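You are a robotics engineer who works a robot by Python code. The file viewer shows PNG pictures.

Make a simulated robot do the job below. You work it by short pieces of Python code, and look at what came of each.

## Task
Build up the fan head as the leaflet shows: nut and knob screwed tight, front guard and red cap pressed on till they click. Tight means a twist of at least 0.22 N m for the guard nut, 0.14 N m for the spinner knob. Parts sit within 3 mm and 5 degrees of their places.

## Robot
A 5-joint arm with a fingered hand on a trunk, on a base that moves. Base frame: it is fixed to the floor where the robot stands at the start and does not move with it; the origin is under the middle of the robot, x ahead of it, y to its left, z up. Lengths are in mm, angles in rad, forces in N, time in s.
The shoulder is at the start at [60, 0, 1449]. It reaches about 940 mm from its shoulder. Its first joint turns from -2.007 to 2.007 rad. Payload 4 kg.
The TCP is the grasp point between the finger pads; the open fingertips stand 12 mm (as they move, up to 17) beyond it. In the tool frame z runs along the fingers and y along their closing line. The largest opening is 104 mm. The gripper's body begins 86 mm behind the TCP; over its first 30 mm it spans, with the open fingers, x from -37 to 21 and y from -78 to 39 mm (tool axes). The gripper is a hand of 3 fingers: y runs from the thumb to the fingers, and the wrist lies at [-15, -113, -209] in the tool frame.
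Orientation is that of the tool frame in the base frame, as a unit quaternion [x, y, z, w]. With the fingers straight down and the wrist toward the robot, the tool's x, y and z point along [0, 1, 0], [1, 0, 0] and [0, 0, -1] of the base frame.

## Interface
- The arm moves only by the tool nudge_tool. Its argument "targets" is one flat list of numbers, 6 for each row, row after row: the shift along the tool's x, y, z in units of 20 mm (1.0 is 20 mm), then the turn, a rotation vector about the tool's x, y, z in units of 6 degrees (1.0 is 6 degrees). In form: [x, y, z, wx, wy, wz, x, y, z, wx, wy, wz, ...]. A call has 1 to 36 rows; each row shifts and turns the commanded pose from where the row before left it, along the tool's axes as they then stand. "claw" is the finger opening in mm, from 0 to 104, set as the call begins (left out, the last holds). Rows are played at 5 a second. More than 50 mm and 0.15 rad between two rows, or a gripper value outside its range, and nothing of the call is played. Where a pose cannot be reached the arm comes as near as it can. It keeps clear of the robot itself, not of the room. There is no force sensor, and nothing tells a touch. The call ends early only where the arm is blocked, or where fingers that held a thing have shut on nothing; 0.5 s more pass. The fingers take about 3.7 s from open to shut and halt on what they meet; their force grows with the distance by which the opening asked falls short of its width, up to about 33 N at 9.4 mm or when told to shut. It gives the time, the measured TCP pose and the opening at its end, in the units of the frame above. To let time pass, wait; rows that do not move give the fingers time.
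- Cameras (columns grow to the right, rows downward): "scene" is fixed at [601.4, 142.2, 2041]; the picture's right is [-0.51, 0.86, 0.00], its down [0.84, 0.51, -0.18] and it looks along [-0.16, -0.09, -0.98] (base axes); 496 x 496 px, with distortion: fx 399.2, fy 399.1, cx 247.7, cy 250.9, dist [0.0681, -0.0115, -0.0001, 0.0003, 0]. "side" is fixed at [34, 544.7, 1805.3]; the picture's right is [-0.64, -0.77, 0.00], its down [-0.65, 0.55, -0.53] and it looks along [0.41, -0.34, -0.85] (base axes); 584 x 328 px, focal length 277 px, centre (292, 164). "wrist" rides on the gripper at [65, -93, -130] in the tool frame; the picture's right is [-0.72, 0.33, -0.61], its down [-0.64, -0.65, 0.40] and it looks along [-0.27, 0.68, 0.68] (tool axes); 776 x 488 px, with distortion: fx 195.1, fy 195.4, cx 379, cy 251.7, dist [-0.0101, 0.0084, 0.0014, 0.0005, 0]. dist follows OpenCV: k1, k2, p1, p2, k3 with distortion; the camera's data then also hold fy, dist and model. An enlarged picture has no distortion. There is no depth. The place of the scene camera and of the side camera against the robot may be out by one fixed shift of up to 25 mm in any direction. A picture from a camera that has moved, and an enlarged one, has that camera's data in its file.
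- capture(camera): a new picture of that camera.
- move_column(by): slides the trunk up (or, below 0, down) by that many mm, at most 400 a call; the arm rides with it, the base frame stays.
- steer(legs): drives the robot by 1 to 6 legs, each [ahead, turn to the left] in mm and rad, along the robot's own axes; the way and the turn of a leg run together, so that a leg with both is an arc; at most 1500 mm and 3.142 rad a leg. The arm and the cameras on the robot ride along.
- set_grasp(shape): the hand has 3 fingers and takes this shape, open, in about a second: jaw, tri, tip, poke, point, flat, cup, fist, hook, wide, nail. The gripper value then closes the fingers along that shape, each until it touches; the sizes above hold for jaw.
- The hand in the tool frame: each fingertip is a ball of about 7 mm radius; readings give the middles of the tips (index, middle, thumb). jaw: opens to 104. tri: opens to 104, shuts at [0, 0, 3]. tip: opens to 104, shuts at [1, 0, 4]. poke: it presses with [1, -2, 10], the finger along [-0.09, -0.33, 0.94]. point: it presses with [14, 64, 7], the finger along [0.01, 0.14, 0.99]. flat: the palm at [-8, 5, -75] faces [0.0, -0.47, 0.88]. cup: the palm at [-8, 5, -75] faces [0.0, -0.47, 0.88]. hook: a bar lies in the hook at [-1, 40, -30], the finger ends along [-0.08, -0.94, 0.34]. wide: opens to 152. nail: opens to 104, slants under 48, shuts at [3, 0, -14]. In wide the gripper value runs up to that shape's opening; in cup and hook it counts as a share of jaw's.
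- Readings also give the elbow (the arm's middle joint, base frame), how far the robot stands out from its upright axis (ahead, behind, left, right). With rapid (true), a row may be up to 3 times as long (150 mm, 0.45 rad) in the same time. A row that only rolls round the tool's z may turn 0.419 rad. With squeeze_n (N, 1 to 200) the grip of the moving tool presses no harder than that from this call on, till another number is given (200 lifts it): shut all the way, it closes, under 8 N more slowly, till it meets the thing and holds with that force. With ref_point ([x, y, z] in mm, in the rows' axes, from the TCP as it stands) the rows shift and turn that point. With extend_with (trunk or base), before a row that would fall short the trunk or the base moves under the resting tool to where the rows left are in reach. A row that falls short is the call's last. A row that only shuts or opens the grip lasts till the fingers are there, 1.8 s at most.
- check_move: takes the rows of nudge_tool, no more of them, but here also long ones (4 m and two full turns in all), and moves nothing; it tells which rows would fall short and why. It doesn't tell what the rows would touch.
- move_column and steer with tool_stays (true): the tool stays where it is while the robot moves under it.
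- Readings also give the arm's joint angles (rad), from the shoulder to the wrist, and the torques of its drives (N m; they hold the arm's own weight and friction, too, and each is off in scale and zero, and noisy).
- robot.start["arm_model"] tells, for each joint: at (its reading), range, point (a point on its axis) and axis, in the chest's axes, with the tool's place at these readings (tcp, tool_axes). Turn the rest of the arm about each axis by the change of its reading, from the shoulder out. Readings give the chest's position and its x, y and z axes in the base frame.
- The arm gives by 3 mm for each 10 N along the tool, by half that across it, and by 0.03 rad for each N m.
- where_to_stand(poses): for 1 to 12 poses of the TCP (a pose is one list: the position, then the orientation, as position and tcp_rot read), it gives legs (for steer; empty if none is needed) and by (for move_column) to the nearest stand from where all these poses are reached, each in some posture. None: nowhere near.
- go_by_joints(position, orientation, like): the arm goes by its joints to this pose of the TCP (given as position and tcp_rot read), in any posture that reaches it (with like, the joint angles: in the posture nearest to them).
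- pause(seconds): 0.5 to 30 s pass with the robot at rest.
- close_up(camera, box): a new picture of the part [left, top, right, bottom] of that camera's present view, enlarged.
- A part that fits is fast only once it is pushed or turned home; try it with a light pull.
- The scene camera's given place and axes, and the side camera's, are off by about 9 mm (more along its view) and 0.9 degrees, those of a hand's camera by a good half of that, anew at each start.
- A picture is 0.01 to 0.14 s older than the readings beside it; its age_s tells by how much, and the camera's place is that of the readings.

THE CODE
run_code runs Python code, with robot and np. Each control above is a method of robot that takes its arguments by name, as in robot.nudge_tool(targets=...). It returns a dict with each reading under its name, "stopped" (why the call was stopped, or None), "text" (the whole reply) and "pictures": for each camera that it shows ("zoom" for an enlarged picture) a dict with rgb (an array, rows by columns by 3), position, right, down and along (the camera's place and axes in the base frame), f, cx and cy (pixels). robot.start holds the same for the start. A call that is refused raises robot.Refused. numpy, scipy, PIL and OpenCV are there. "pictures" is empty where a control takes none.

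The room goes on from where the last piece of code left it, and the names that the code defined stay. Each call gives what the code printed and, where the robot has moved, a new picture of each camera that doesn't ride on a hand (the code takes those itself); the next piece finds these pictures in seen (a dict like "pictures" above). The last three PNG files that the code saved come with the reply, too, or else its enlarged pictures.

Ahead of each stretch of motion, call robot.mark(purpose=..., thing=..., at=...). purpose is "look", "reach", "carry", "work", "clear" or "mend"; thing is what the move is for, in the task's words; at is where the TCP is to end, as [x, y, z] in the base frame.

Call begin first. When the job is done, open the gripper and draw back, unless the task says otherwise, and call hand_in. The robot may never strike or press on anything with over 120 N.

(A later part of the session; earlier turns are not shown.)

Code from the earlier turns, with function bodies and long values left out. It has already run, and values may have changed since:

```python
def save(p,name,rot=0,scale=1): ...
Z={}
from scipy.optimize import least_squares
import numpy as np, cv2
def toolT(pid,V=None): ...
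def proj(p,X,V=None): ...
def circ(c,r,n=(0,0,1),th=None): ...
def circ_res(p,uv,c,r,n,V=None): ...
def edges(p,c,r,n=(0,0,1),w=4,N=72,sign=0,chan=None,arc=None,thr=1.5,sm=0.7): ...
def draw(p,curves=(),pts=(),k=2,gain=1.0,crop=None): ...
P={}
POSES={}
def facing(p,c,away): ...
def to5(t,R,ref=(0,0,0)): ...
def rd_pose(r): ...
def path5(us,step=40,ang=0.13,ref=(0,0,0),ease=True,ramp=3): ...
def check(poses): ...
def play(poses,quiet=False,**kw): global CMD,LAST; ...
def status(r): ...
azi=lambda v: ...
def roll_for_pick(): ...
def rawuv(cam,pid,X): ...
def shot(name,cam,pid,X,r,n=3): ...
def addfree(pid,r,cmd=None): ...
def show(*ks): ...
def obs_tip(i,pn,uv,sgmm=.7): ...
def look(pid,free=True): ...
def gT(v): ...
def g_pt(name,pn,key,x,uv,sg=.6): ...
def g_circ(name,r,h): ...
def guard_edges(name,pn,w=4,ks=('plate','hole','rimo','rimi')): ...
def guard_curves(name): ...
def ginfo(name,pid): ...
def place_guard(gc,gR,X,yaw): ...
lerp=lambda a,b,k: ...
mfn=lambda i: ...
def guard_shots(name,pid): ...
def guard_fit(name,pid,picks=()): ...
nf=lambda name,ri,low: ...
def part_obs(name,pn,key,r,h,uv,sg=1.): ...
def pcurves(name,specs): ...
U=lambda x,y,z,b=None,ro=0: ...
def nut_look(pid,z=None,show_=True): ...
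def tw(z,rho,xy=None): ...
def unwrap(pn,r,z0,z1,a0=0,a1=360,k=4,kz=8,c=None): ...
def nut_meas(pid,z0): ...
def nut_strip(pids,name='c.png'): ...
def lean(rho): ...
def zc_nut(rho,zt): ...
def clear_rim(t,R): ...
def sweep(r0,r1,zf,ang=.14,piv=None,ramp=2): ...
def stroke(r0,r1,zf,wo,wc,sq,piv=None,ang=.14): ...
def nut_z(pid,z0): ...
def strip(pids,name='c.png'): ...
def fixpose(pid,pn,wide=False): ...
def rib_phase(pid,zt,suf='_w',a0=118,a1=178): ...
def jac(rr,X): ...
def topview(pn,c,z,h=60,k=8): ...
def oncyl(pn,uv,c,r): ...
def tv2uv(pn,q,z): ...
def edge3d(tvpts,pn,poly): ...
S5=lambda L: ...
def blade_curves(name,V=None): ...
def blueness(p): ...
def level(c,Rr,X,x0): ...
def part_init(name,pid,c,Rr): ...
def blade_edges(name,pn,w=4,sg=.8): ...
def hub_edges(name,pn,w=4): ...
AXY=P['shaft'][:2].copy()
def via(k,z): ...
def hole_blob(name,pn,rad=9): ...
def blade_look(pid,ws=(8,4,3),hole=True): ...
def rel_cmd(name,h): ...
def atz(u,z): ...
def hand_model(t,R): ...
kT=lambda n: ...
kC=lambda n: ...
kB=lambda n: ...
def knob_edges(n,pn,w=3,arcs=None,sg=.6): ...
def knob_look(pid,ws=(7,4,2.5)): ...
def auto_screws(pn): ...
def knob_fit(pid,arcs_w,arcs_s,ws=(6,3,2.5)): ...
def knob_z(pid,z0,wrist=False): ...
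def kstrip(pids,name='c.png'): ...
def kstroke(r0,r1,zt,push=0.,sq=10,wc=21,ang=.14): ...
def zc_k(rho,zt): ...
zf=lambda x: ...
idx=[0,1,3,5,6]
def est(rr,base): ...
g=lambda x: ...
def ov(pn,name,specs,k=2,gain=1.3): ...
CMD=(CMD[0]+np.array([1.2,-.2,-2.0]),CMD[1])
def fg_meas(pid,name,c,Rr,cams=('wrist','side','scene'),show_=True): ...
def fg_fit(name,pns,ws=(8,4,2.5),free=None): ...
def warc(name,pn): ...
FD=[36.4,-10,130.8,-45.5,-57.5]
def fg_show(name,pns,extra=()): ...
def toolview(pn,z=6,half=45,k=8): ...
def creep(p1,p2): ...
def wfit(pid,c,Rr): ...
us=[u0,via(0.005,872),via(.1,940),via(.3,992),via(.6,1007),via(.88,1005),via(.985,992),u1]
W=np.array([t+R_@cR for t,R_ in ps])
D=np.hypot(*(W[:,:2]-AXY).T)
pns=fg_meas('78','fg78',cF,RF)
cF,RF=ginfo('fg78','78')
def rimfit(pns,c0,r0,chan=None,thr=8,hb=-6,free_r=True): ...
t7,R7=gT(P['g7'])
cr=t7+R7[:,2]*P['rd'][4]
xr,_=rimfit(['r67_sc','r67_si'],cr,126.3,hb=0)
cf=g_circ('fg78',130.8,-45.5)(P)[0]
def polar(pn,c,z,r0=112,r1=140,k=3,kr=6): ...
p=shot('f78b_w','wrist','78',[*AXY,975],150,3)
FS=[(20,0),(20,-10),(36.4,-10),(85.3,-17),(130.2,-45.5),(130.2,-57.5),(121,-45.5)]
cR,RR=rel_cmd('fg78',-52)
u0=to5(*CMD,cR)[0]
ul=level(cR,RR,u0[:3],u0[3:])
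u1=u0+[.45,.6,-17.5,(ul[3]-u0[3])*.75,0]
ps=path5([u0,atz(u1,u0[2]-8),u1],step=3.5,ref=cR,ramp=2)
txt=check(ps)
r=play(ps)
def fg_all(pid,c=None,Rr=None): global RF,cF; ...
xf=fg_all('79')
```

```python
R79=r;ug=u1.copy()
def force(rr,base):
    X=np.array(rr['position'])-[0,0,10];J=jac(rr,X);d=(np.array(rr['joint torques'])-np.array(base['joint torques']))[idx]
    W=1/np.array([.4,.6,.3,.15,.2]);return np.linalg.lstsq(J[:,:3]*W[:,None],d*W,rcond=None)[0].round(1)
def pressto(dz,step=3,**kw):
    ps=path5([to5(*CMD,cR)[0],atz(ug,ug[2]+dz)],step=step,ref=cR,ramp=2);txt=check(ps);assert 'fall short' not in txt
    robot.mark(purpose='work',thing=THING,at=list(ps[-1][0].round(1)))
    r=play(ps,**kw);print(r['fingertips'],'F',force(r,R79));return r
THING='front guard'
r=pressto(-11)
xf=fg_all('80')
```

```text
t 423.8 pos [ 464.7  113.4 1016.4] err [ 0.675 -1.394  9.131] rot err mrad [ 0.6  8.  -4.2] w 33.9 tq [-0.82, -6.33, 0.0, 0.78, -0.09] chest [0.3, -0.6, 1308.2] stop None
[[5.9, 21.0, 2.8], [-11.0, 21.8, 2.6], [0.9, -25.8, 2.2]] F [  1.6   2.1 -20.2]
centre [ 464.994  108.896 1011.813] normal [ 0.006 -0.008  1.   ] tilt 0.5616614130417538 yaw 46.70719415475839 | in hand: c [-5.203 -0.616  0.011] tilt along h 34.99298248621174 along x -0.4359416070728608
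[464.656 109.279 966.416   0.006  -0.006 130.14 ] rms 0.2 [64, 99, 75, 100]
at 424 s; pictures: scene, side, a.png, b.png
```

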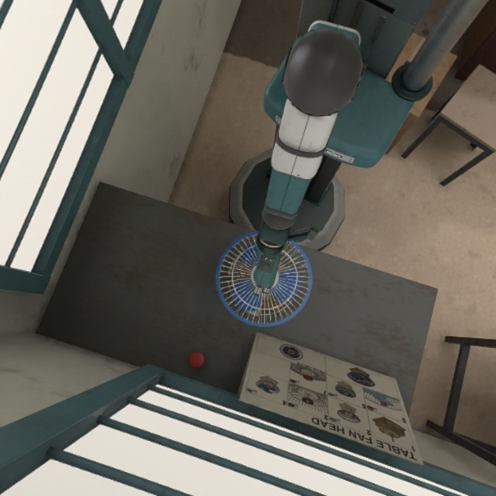

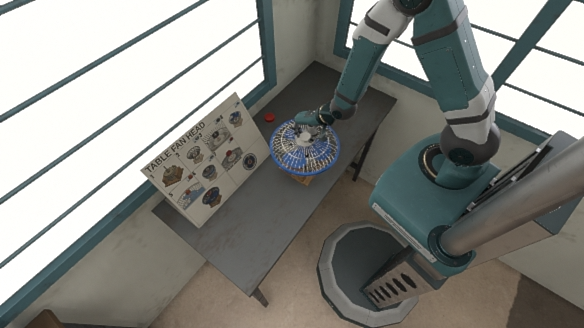

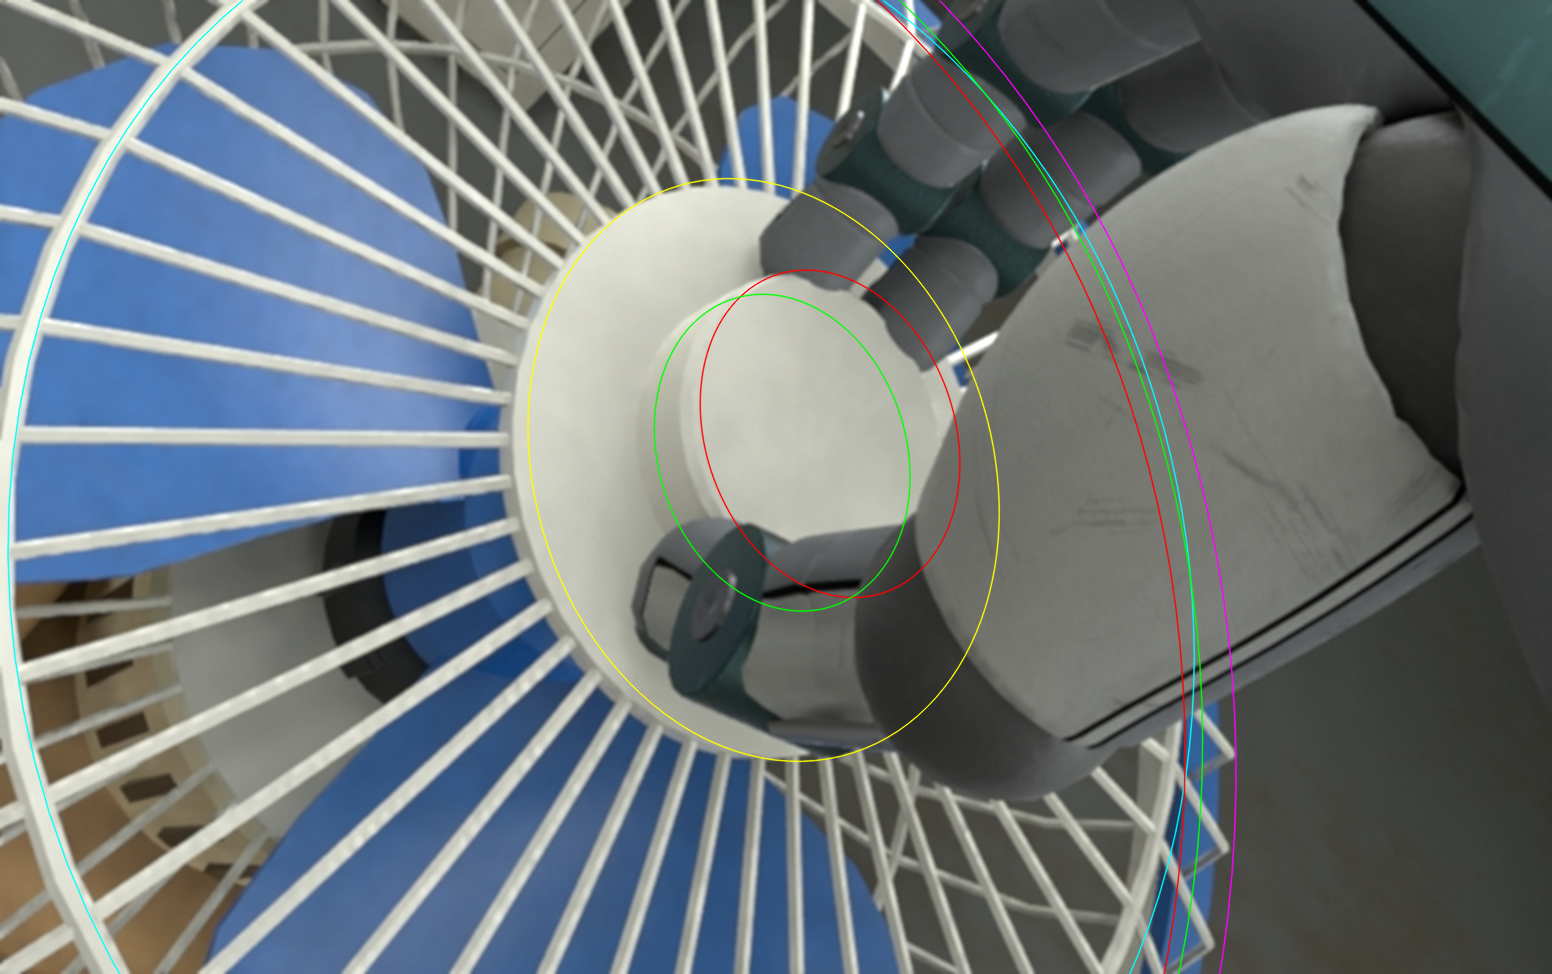

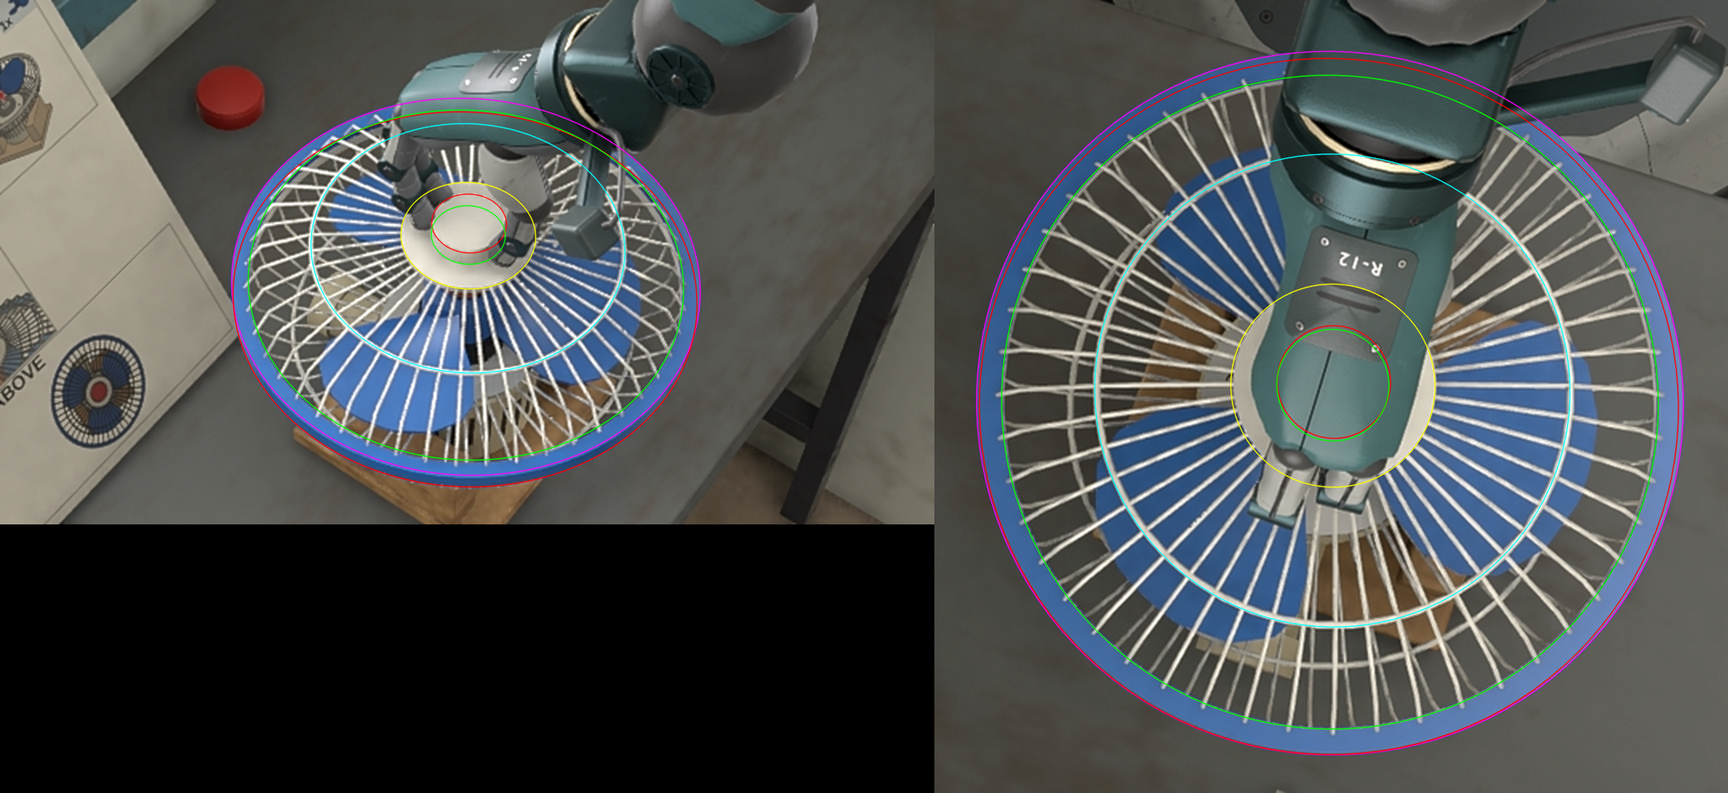

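```python
r=pressto(-18.5)
xf=fg_all('81',[-5.2,-.6,-3],RF)
```

```text
t 424.7 pos [ 464.6  113.5 1016.3] err [ 0.575 -1.294 16.531] rot err mrad [ 0.6  8.  -5.4] w 33.9 tq [-0.55, 0.17, 3.17, 2.11, -0.23] chest [-1.3, -1.5, 1307.8] stop None
[[5.9, 21.0, 2.8], [-11.3, 21.2, 3.5], [-1.2, -26.4, 1.4]] F [  2.    1.6 -34.6]
centre [ 465.042  108.857 1011.812] normal [ 0.006 -0.008  1.   ] tilt 0.5748711154881946 yaw 46.671403397593245 | in hand: c [-5.308 -0.512 -3.787] tilt along h 35.00404361947891 along x -0.44365719782468405
[464.689 109.22  966.36    0.006  -0.007 130.155] rms 0.18 [63, 98, 75, 99]
at 425 s; pictures: scene, side, a.png, b.png
```

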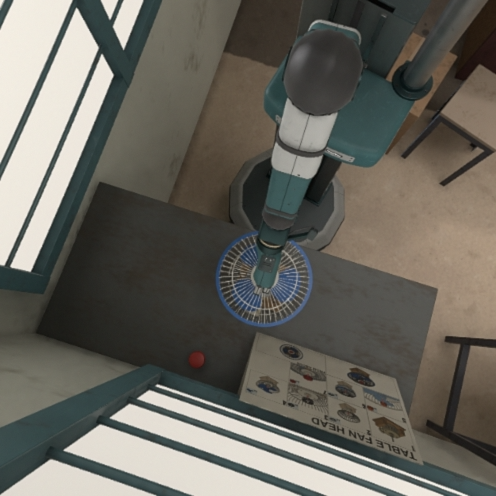

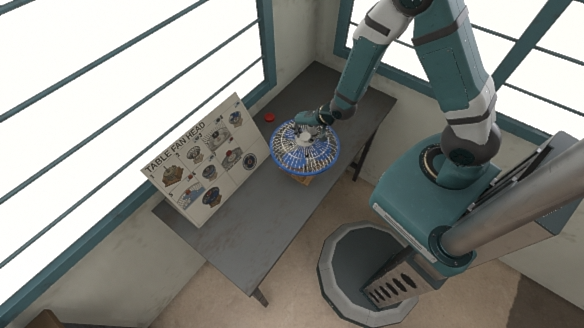

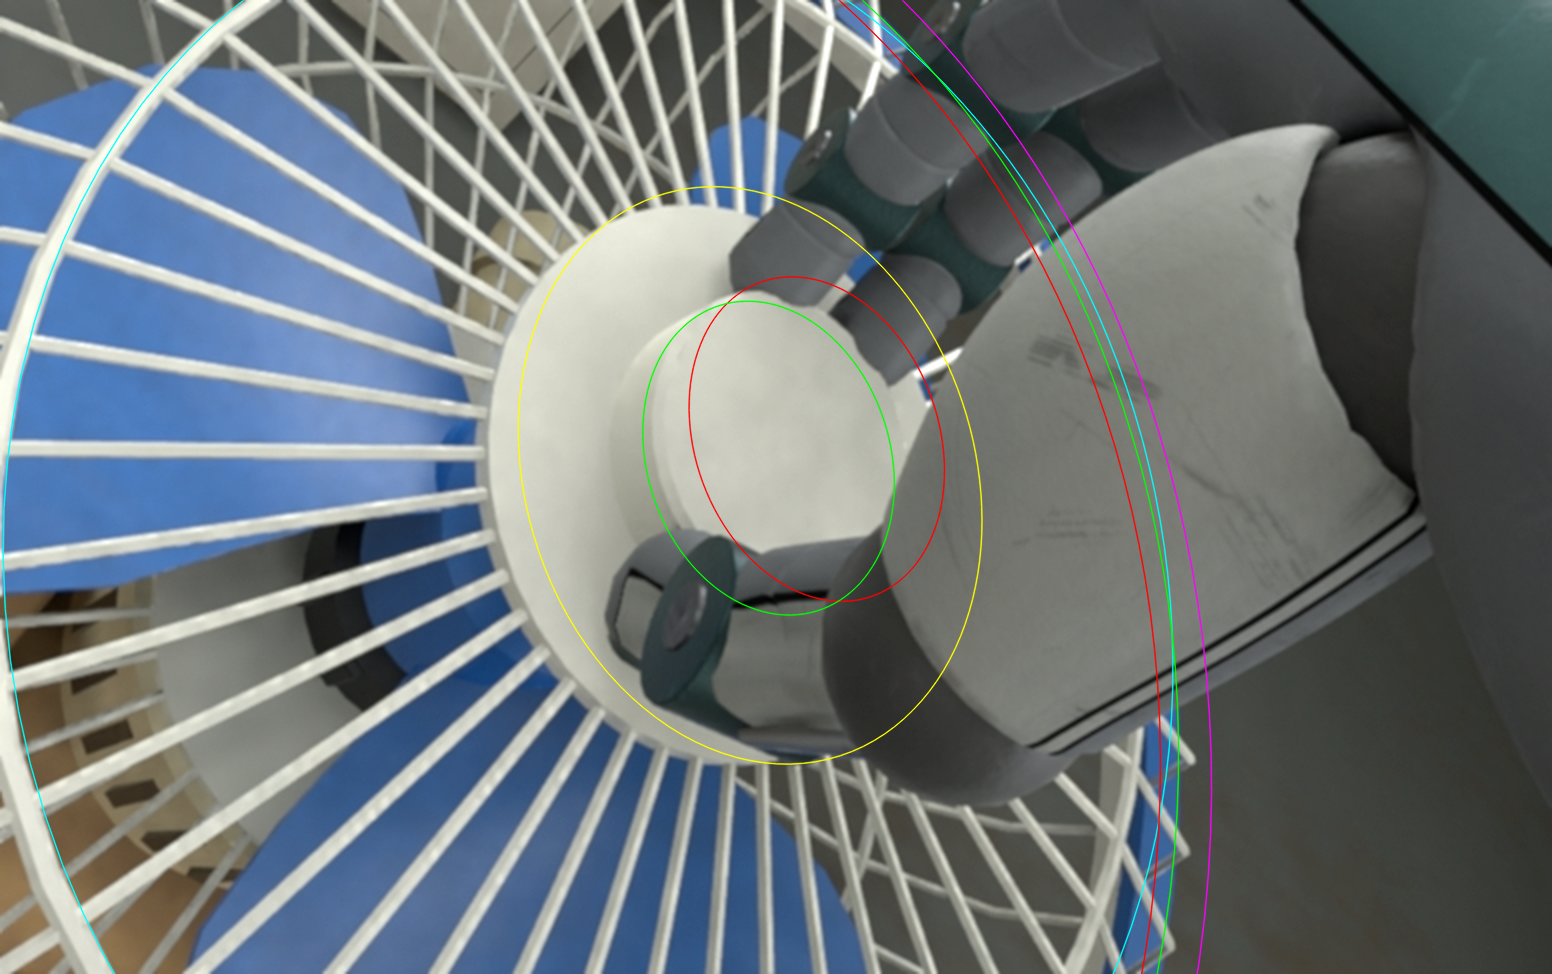

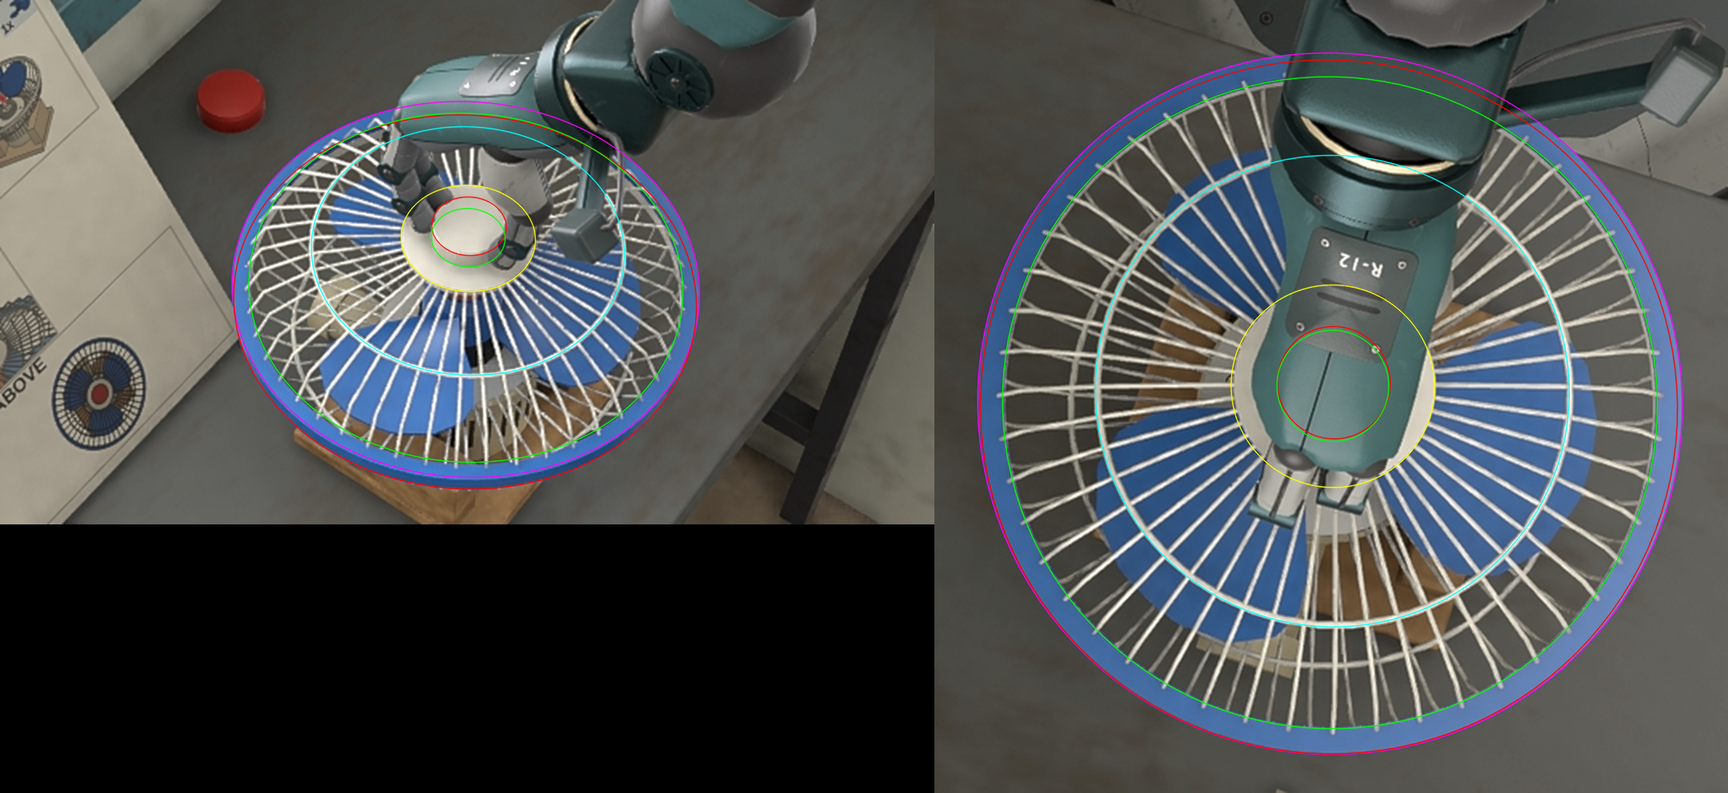

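```python
P['pose:81'][:]=0
def rimzoom(pid,cam,azs,r_=122,z=962,rad_=14,n=4):
    ims=[]
    for a in azs:
        X=np.r_[xr[:2]+r_*np.array([np.cos(np.radians(a)),np.sin(np.radians(a))]),z]
        p=shot(f'z{pid}{cam}{a}',cam,pid,X,rad_,n);im=g(p['rgb']*.85).copy()
        cv2.putText(im,f'{cam} {a}',(8,24),0,.8,(255,255,0),2);ims.append(im)
    return ims
iw=rimzoom('81','wrist',[20,50,-120,-150])
save(np.vstack([np.hstack(iw[:2]),np.hstack(iw[2:])]),'a.png')
is_=rimzoom('81','side',[-10,-90,135,180])
save(cv2.resize(np.vstack([np.hstack(is_[:2]),np.hstack(is_[2:])]),None,fx=1.4,fy=1.4,interpolation=cv2.INTER_CUBIC),'b.png')
_=rimfit(['fr_sc','front_si'],P['ftop']-[0,0,45.5],130.2,chan=(-1,0,1),thr=4,hb=-12)
```

```text
[ 555.844 -306.319  828.733    0.005   -0.005  130.031] rms 0.12 [100, 100, 95, 91]
at 425 s; pictures: a.png, b.png
```

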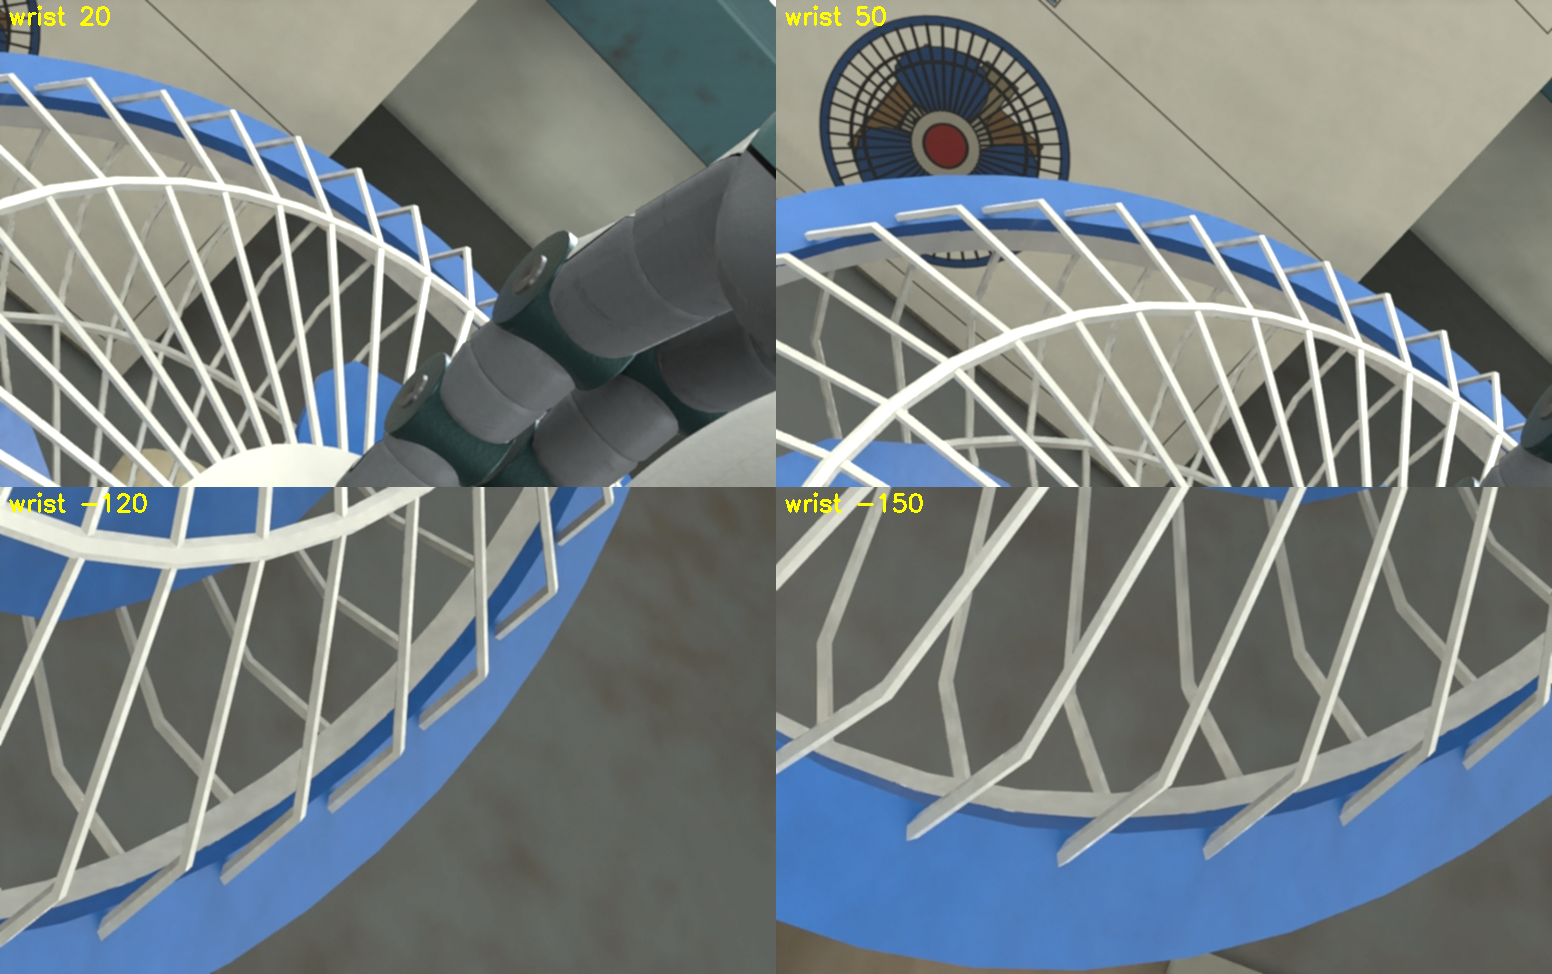

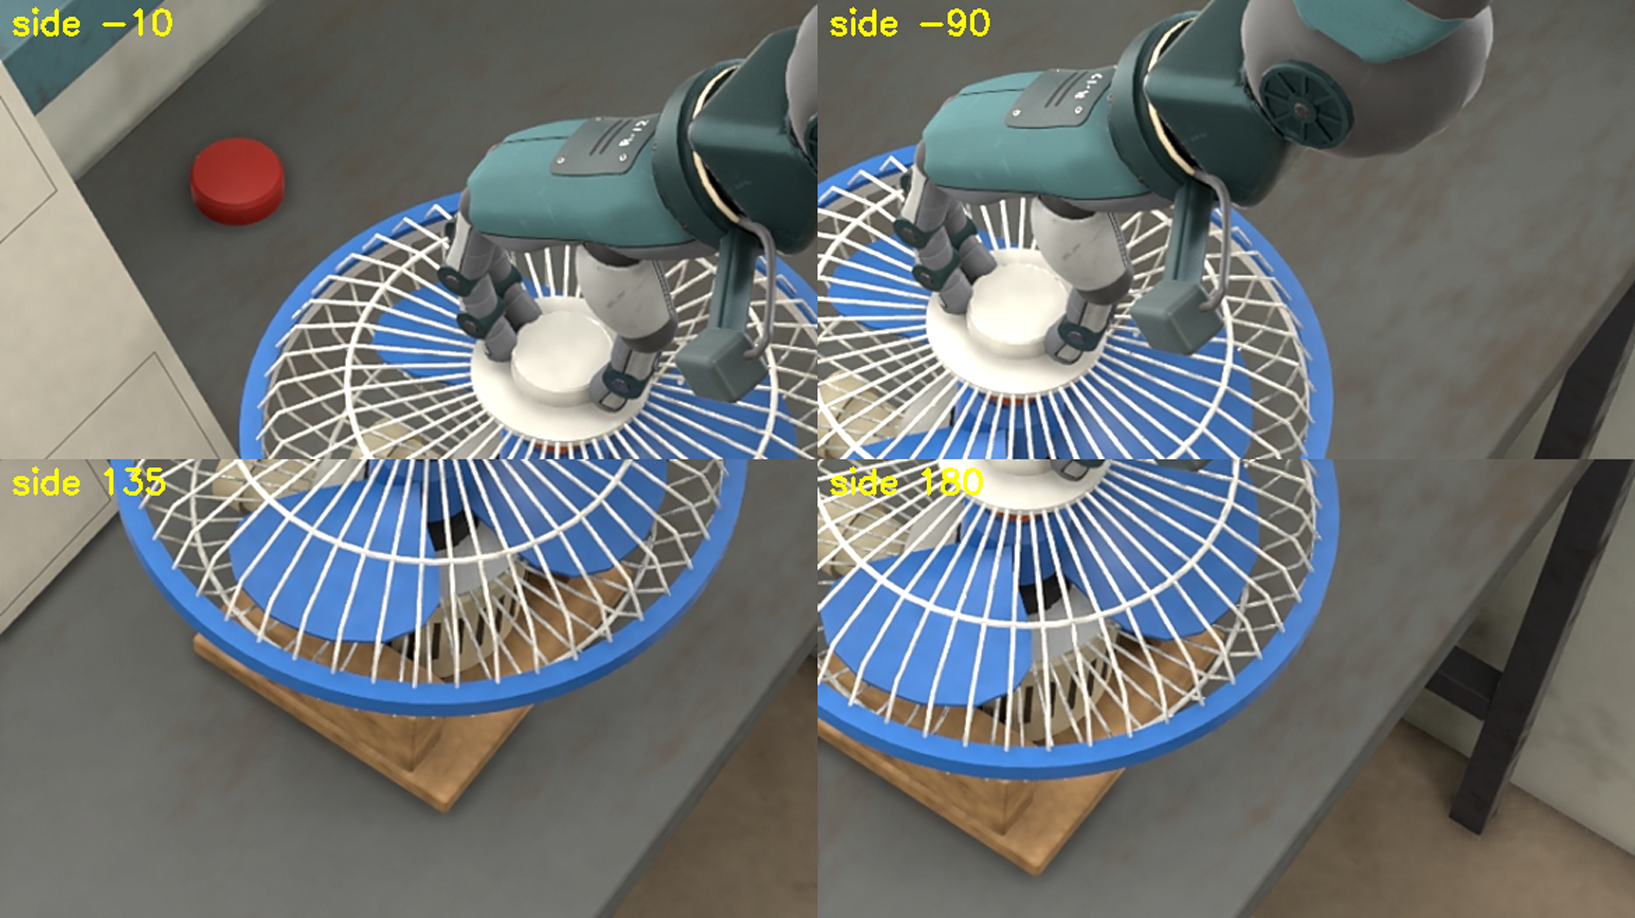

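```python
rows=[]
for pn,a0,a1 in[('z81wrist50',30,75),('z81wrist-120',-140,-95),('f78b_w',-150,-105),('f78b_w',30,75)]:
    im=unwrap(pn,120.9,948,972,a0,a1,k=24,kz=12,c=xr[:2]);im=g(im*.85).copy()
    for z in range(950,972,2): im[int((972-z)*12),:(30 if z%10==0 else 12)]=(255,0,0)
    rows.append(im);rows.append(np.zeros((4,im.shape[1],3),np.uint8))
save(np.vstack(rows),'a.png')
for hb in(-10,-11):
    _=rimfit(['fr_sc','front_si'],P['ftop']-[0,0,46.5],130.2,chan=(-1,0,1),thr=4,hb=hb)
    _=rimfit(['f81_sc','f81_si'],xf[:3],130.2,chan=(-1,0,1),thr=4,hb=hb)
```

```text
[ 555.738 -306.261  827.847    0.001    0.     130.182] rms 0.21 [100, 100, 97, 91]
[464.503 109.348 965.757   0.     -0.001 130.255] rms 0.19 [75, 100, 63, 98]
[ 555.788 -306.286  828.294    0.003   -0.002  130.106] rms 0.19 [100, 100, 95, 91]
[464.594 109.282 966.054   0.003  -0.004 130.206] rms 0.18 [75, 100, 63, 98]
at 425 s; pictures: a.png
```

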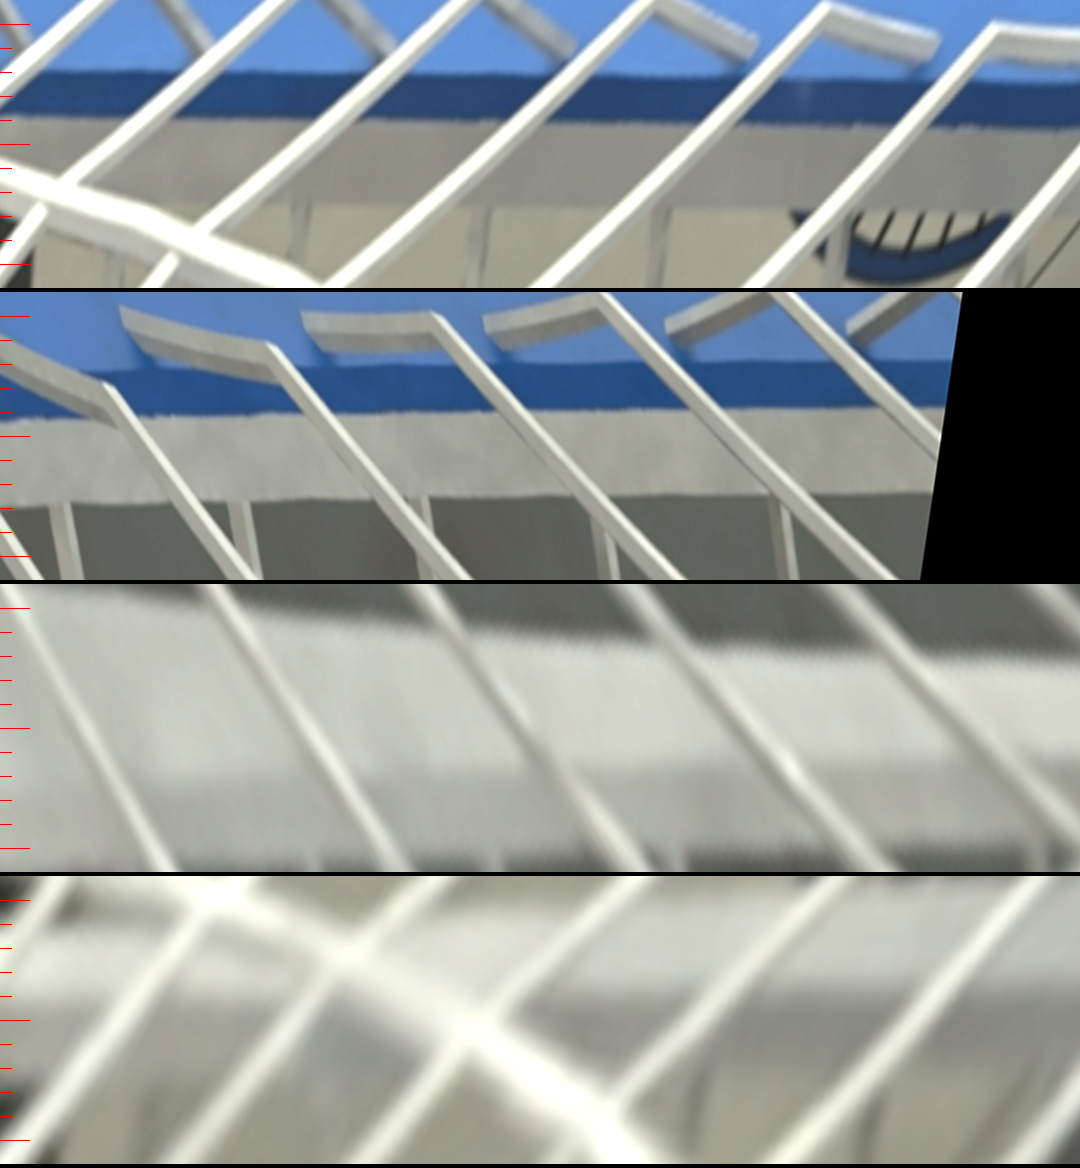

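```python
FD[3]=-47.5;FD[4]=-57.5;FS=[(20,0),(20,-10),(36.4,-10),(85.3,-17),(130.2,-47.5),(130.2,-57.5),(121,-47.5)]
r=pressto(0.0,step=5,squeeze_n=10,claw=26)
def fg_chk(pid,free=False):
    look(pid,free);pns=[]
    for cam,sfx in[('scene','sc'),('side','si')]:
        pn=f'f{pid}_{sfx}';shot(pn,cam,pid,[*AXY,975],145,4);pns.append(pn)
    return rimfit(pns,[464.5,109.35,965.8],130.2,chan=(-1,0,1),thr=4,hb=-10)[0]
xf=fg_chk('82')
iw=rimzoom('82','wrist',[50,-120]);shot('f82_w','wrist','82',[*AXY,1005],60)
save(np.vstack([np.hstack(iw),np.hstack([Z['f82_w']['rgb'],Z['f81_w']['rgb']])]),'a.png')
```

```text
t 426.0 pos [ 462.9  113.6 1018.9] err [-1.125 -1.194  0.631] rot err mrad [ 0.6  8.  -4.2] w 30.3 tq [0.26, -15.7, -4.54, -1.63, -0.01] chest [0.2, 0.5, 1307.3] stop None
[[7.1, 20.9, 3.8], [-13.2, 22.8, 3.9], [0.0, -23.3, 3.3]] F [ 2.2 -0.4  1.7]
[464.467 109.363 965.715   0.     -0.002 130.245] rms 0.19 [76, 100, 63, 99]
at 426 s; pictures: scene, side, a.png
```

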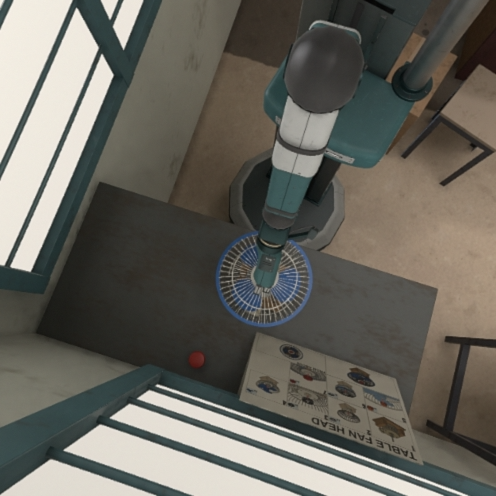

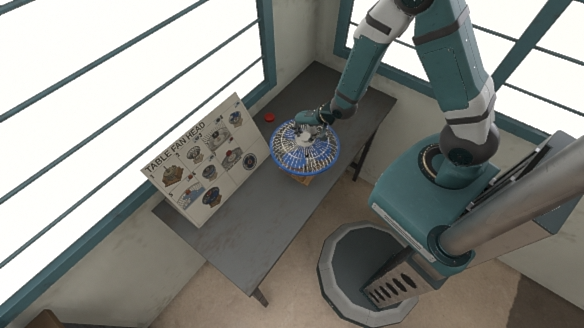

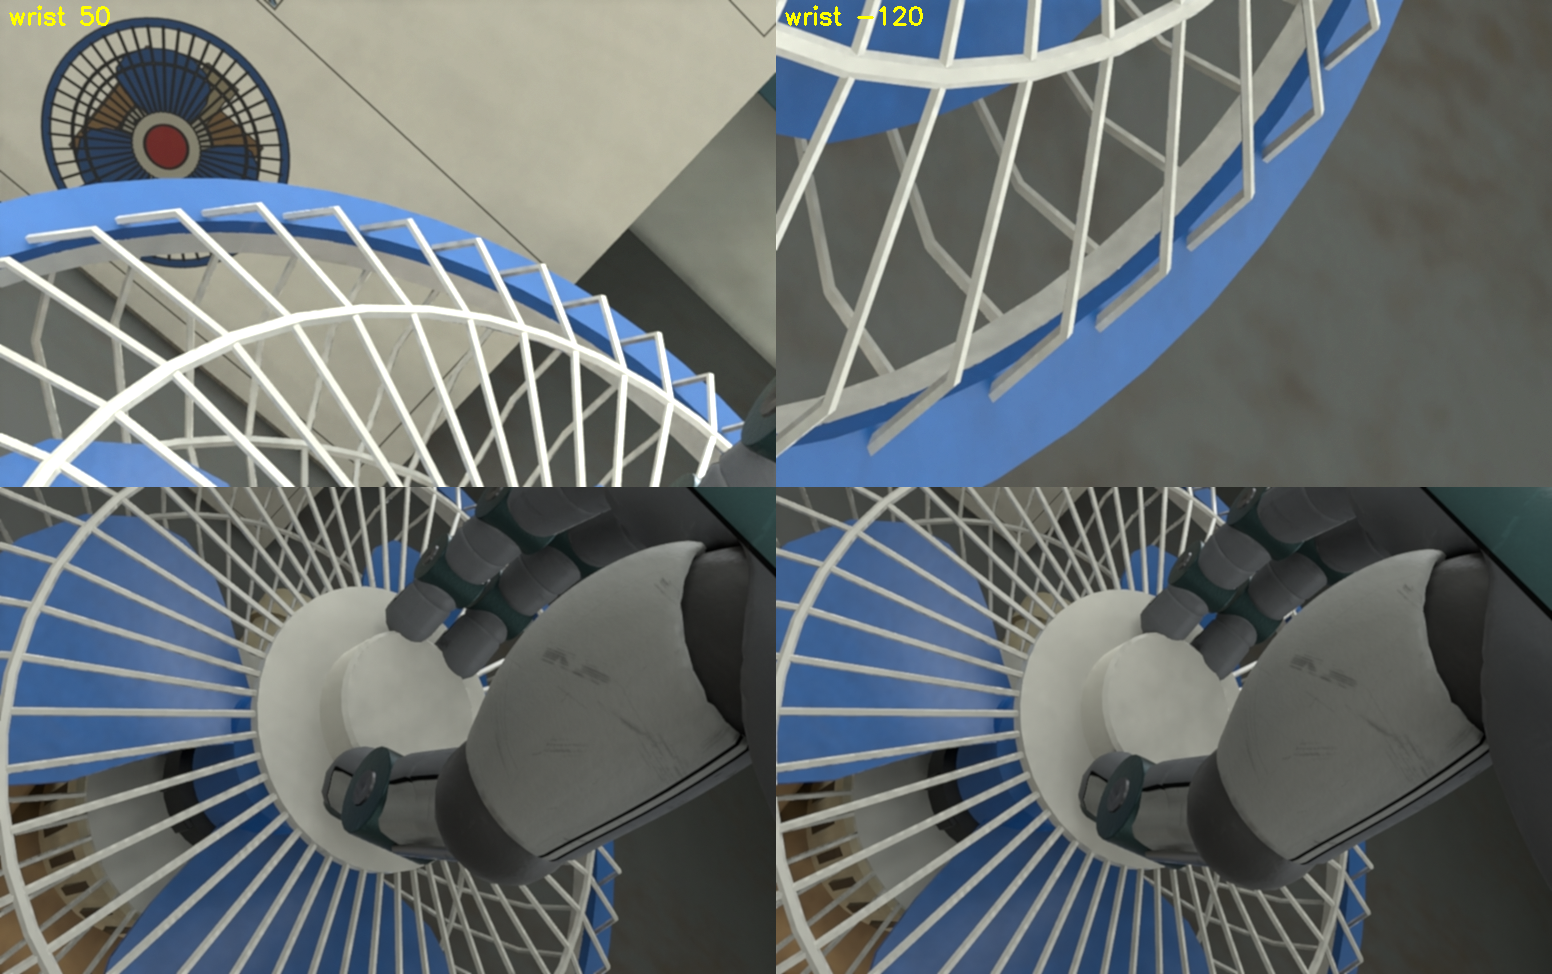

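```python
ct=P['ctop']
shot('c82_sc','scene','82',ct,40,6);shot('c82_si','side','82',ct,40,6)
P['cp0']=np.r_[ct,0,0,0];CS=[(21.5,0),(23.5,-2),(23.5,-14.6)]
def crop(pn,curves,X,half,k=8,gain=1.8):
    p=Z[pn];q=(proj(p,np.array(X))*k).astype(int);im=draw(p,curves,(),k,gain);h=half*k
    return np.pad(im,((h,h),(h,h),(0,0)))[q[1]:q[1]+2*h,q[0]:q[0]+2*h]
pns=['c82_sc','c82_si','w0a']
save(np.vstack([np.hstack([crop(pn,cv,ct-[0,0,7],h,k) for pn,h,k in zip(pns,[70,50,70],[5,7,5])]) for cv in([],pcurves('cp0',CS))]),'a.png')
```

```text
at 426 s; pictures: none, as the robot has not moved
```

```python
im=np.vstack([np.hstack([crop(pn,cv,ct-[0,0,7],h,k) for pn,h,k in zip(pns,[50,36,50],[5,7,5])][i][:500] for i in range(3)) if False else np.hstack([crop(pn,cv,ct-[0,0,7],h,k)[:500] for pn,h,k in zip(pns,[64,42,64],[4,6,4])]) for cv in([],pcurves('cp0',CS))])
print(im.shape);save(im,'a.png')
```

```text
(1000, 1528, 3)
at 426 s; pictures: a.png
```

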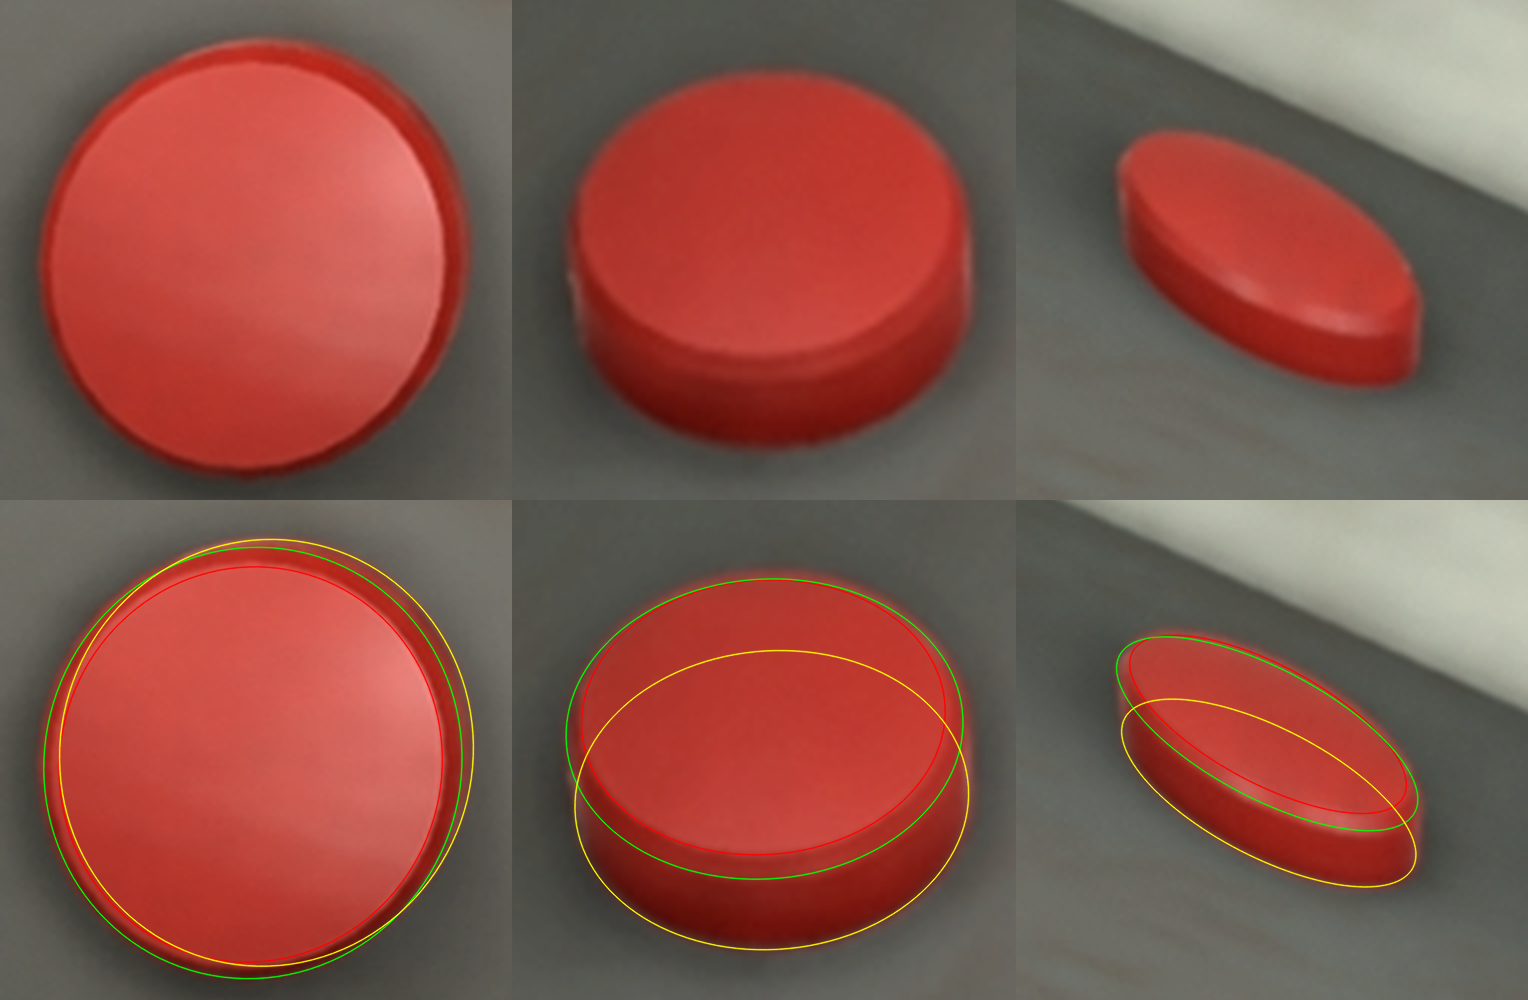

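```python
p1=shot('wall_si','side','82',[790,0,900],220,3);p2=shot('wall_sc','scene','82',[790,0,850],200,3);p3=shot('wall_w','wrist','82',[800,30,920],200,3)
def wl(d,z,y0=-400,y1=250):
    y=np.linspace(y0,y1,40);return np.c_[(d-.228*y)/.974,y,z+0*y]
cv=[wl(820,818),wl(820,918),wl(820,1018)]
save(draw(p1,cv,(),2,1.5),'a.png');save(draw(p2,cv,(),2,1.5),'b.png')
# hand profile at opening 55 from the side camera (pose 67) and at 43 (pose 64)
def prof(pn,x=6):
    p=Z[pn];t,R=toolT(p['pid']);k=4;yy,zz=np.meshgrid(np.arange(-100,100,1/k),np.arange(-150,30,1/k))
    X=t+np.stack([0*yy+x,yy,zz],-1)@R.T;uv=proj(p,X).astype(np.float32);im=g(cv2.remap(p['rgb'],uv[...,0],uv[...,1],cv2.INTER_CUBIC)).copy()
    for y in(40,50,60,70): im[::4,(y+100)*k]=(255,0,0)
    return im
print([(pn,POSES[Z[pn]['pid']]['width']) for pn in['n11_si','b31_si','b32_si','n28_si','n27_si']])
save(np.hstack([prof('n11_si'),prof('b32_si')]),'c.png')
```

```text
[('n11_si', 40.5), ('b31_si', 58.5), ('b32_si', 38.0), ('n28_si', 41.2), ('n27_si', 42.3)]
at 426 s; pictures: a.png, b.png, c.png
```

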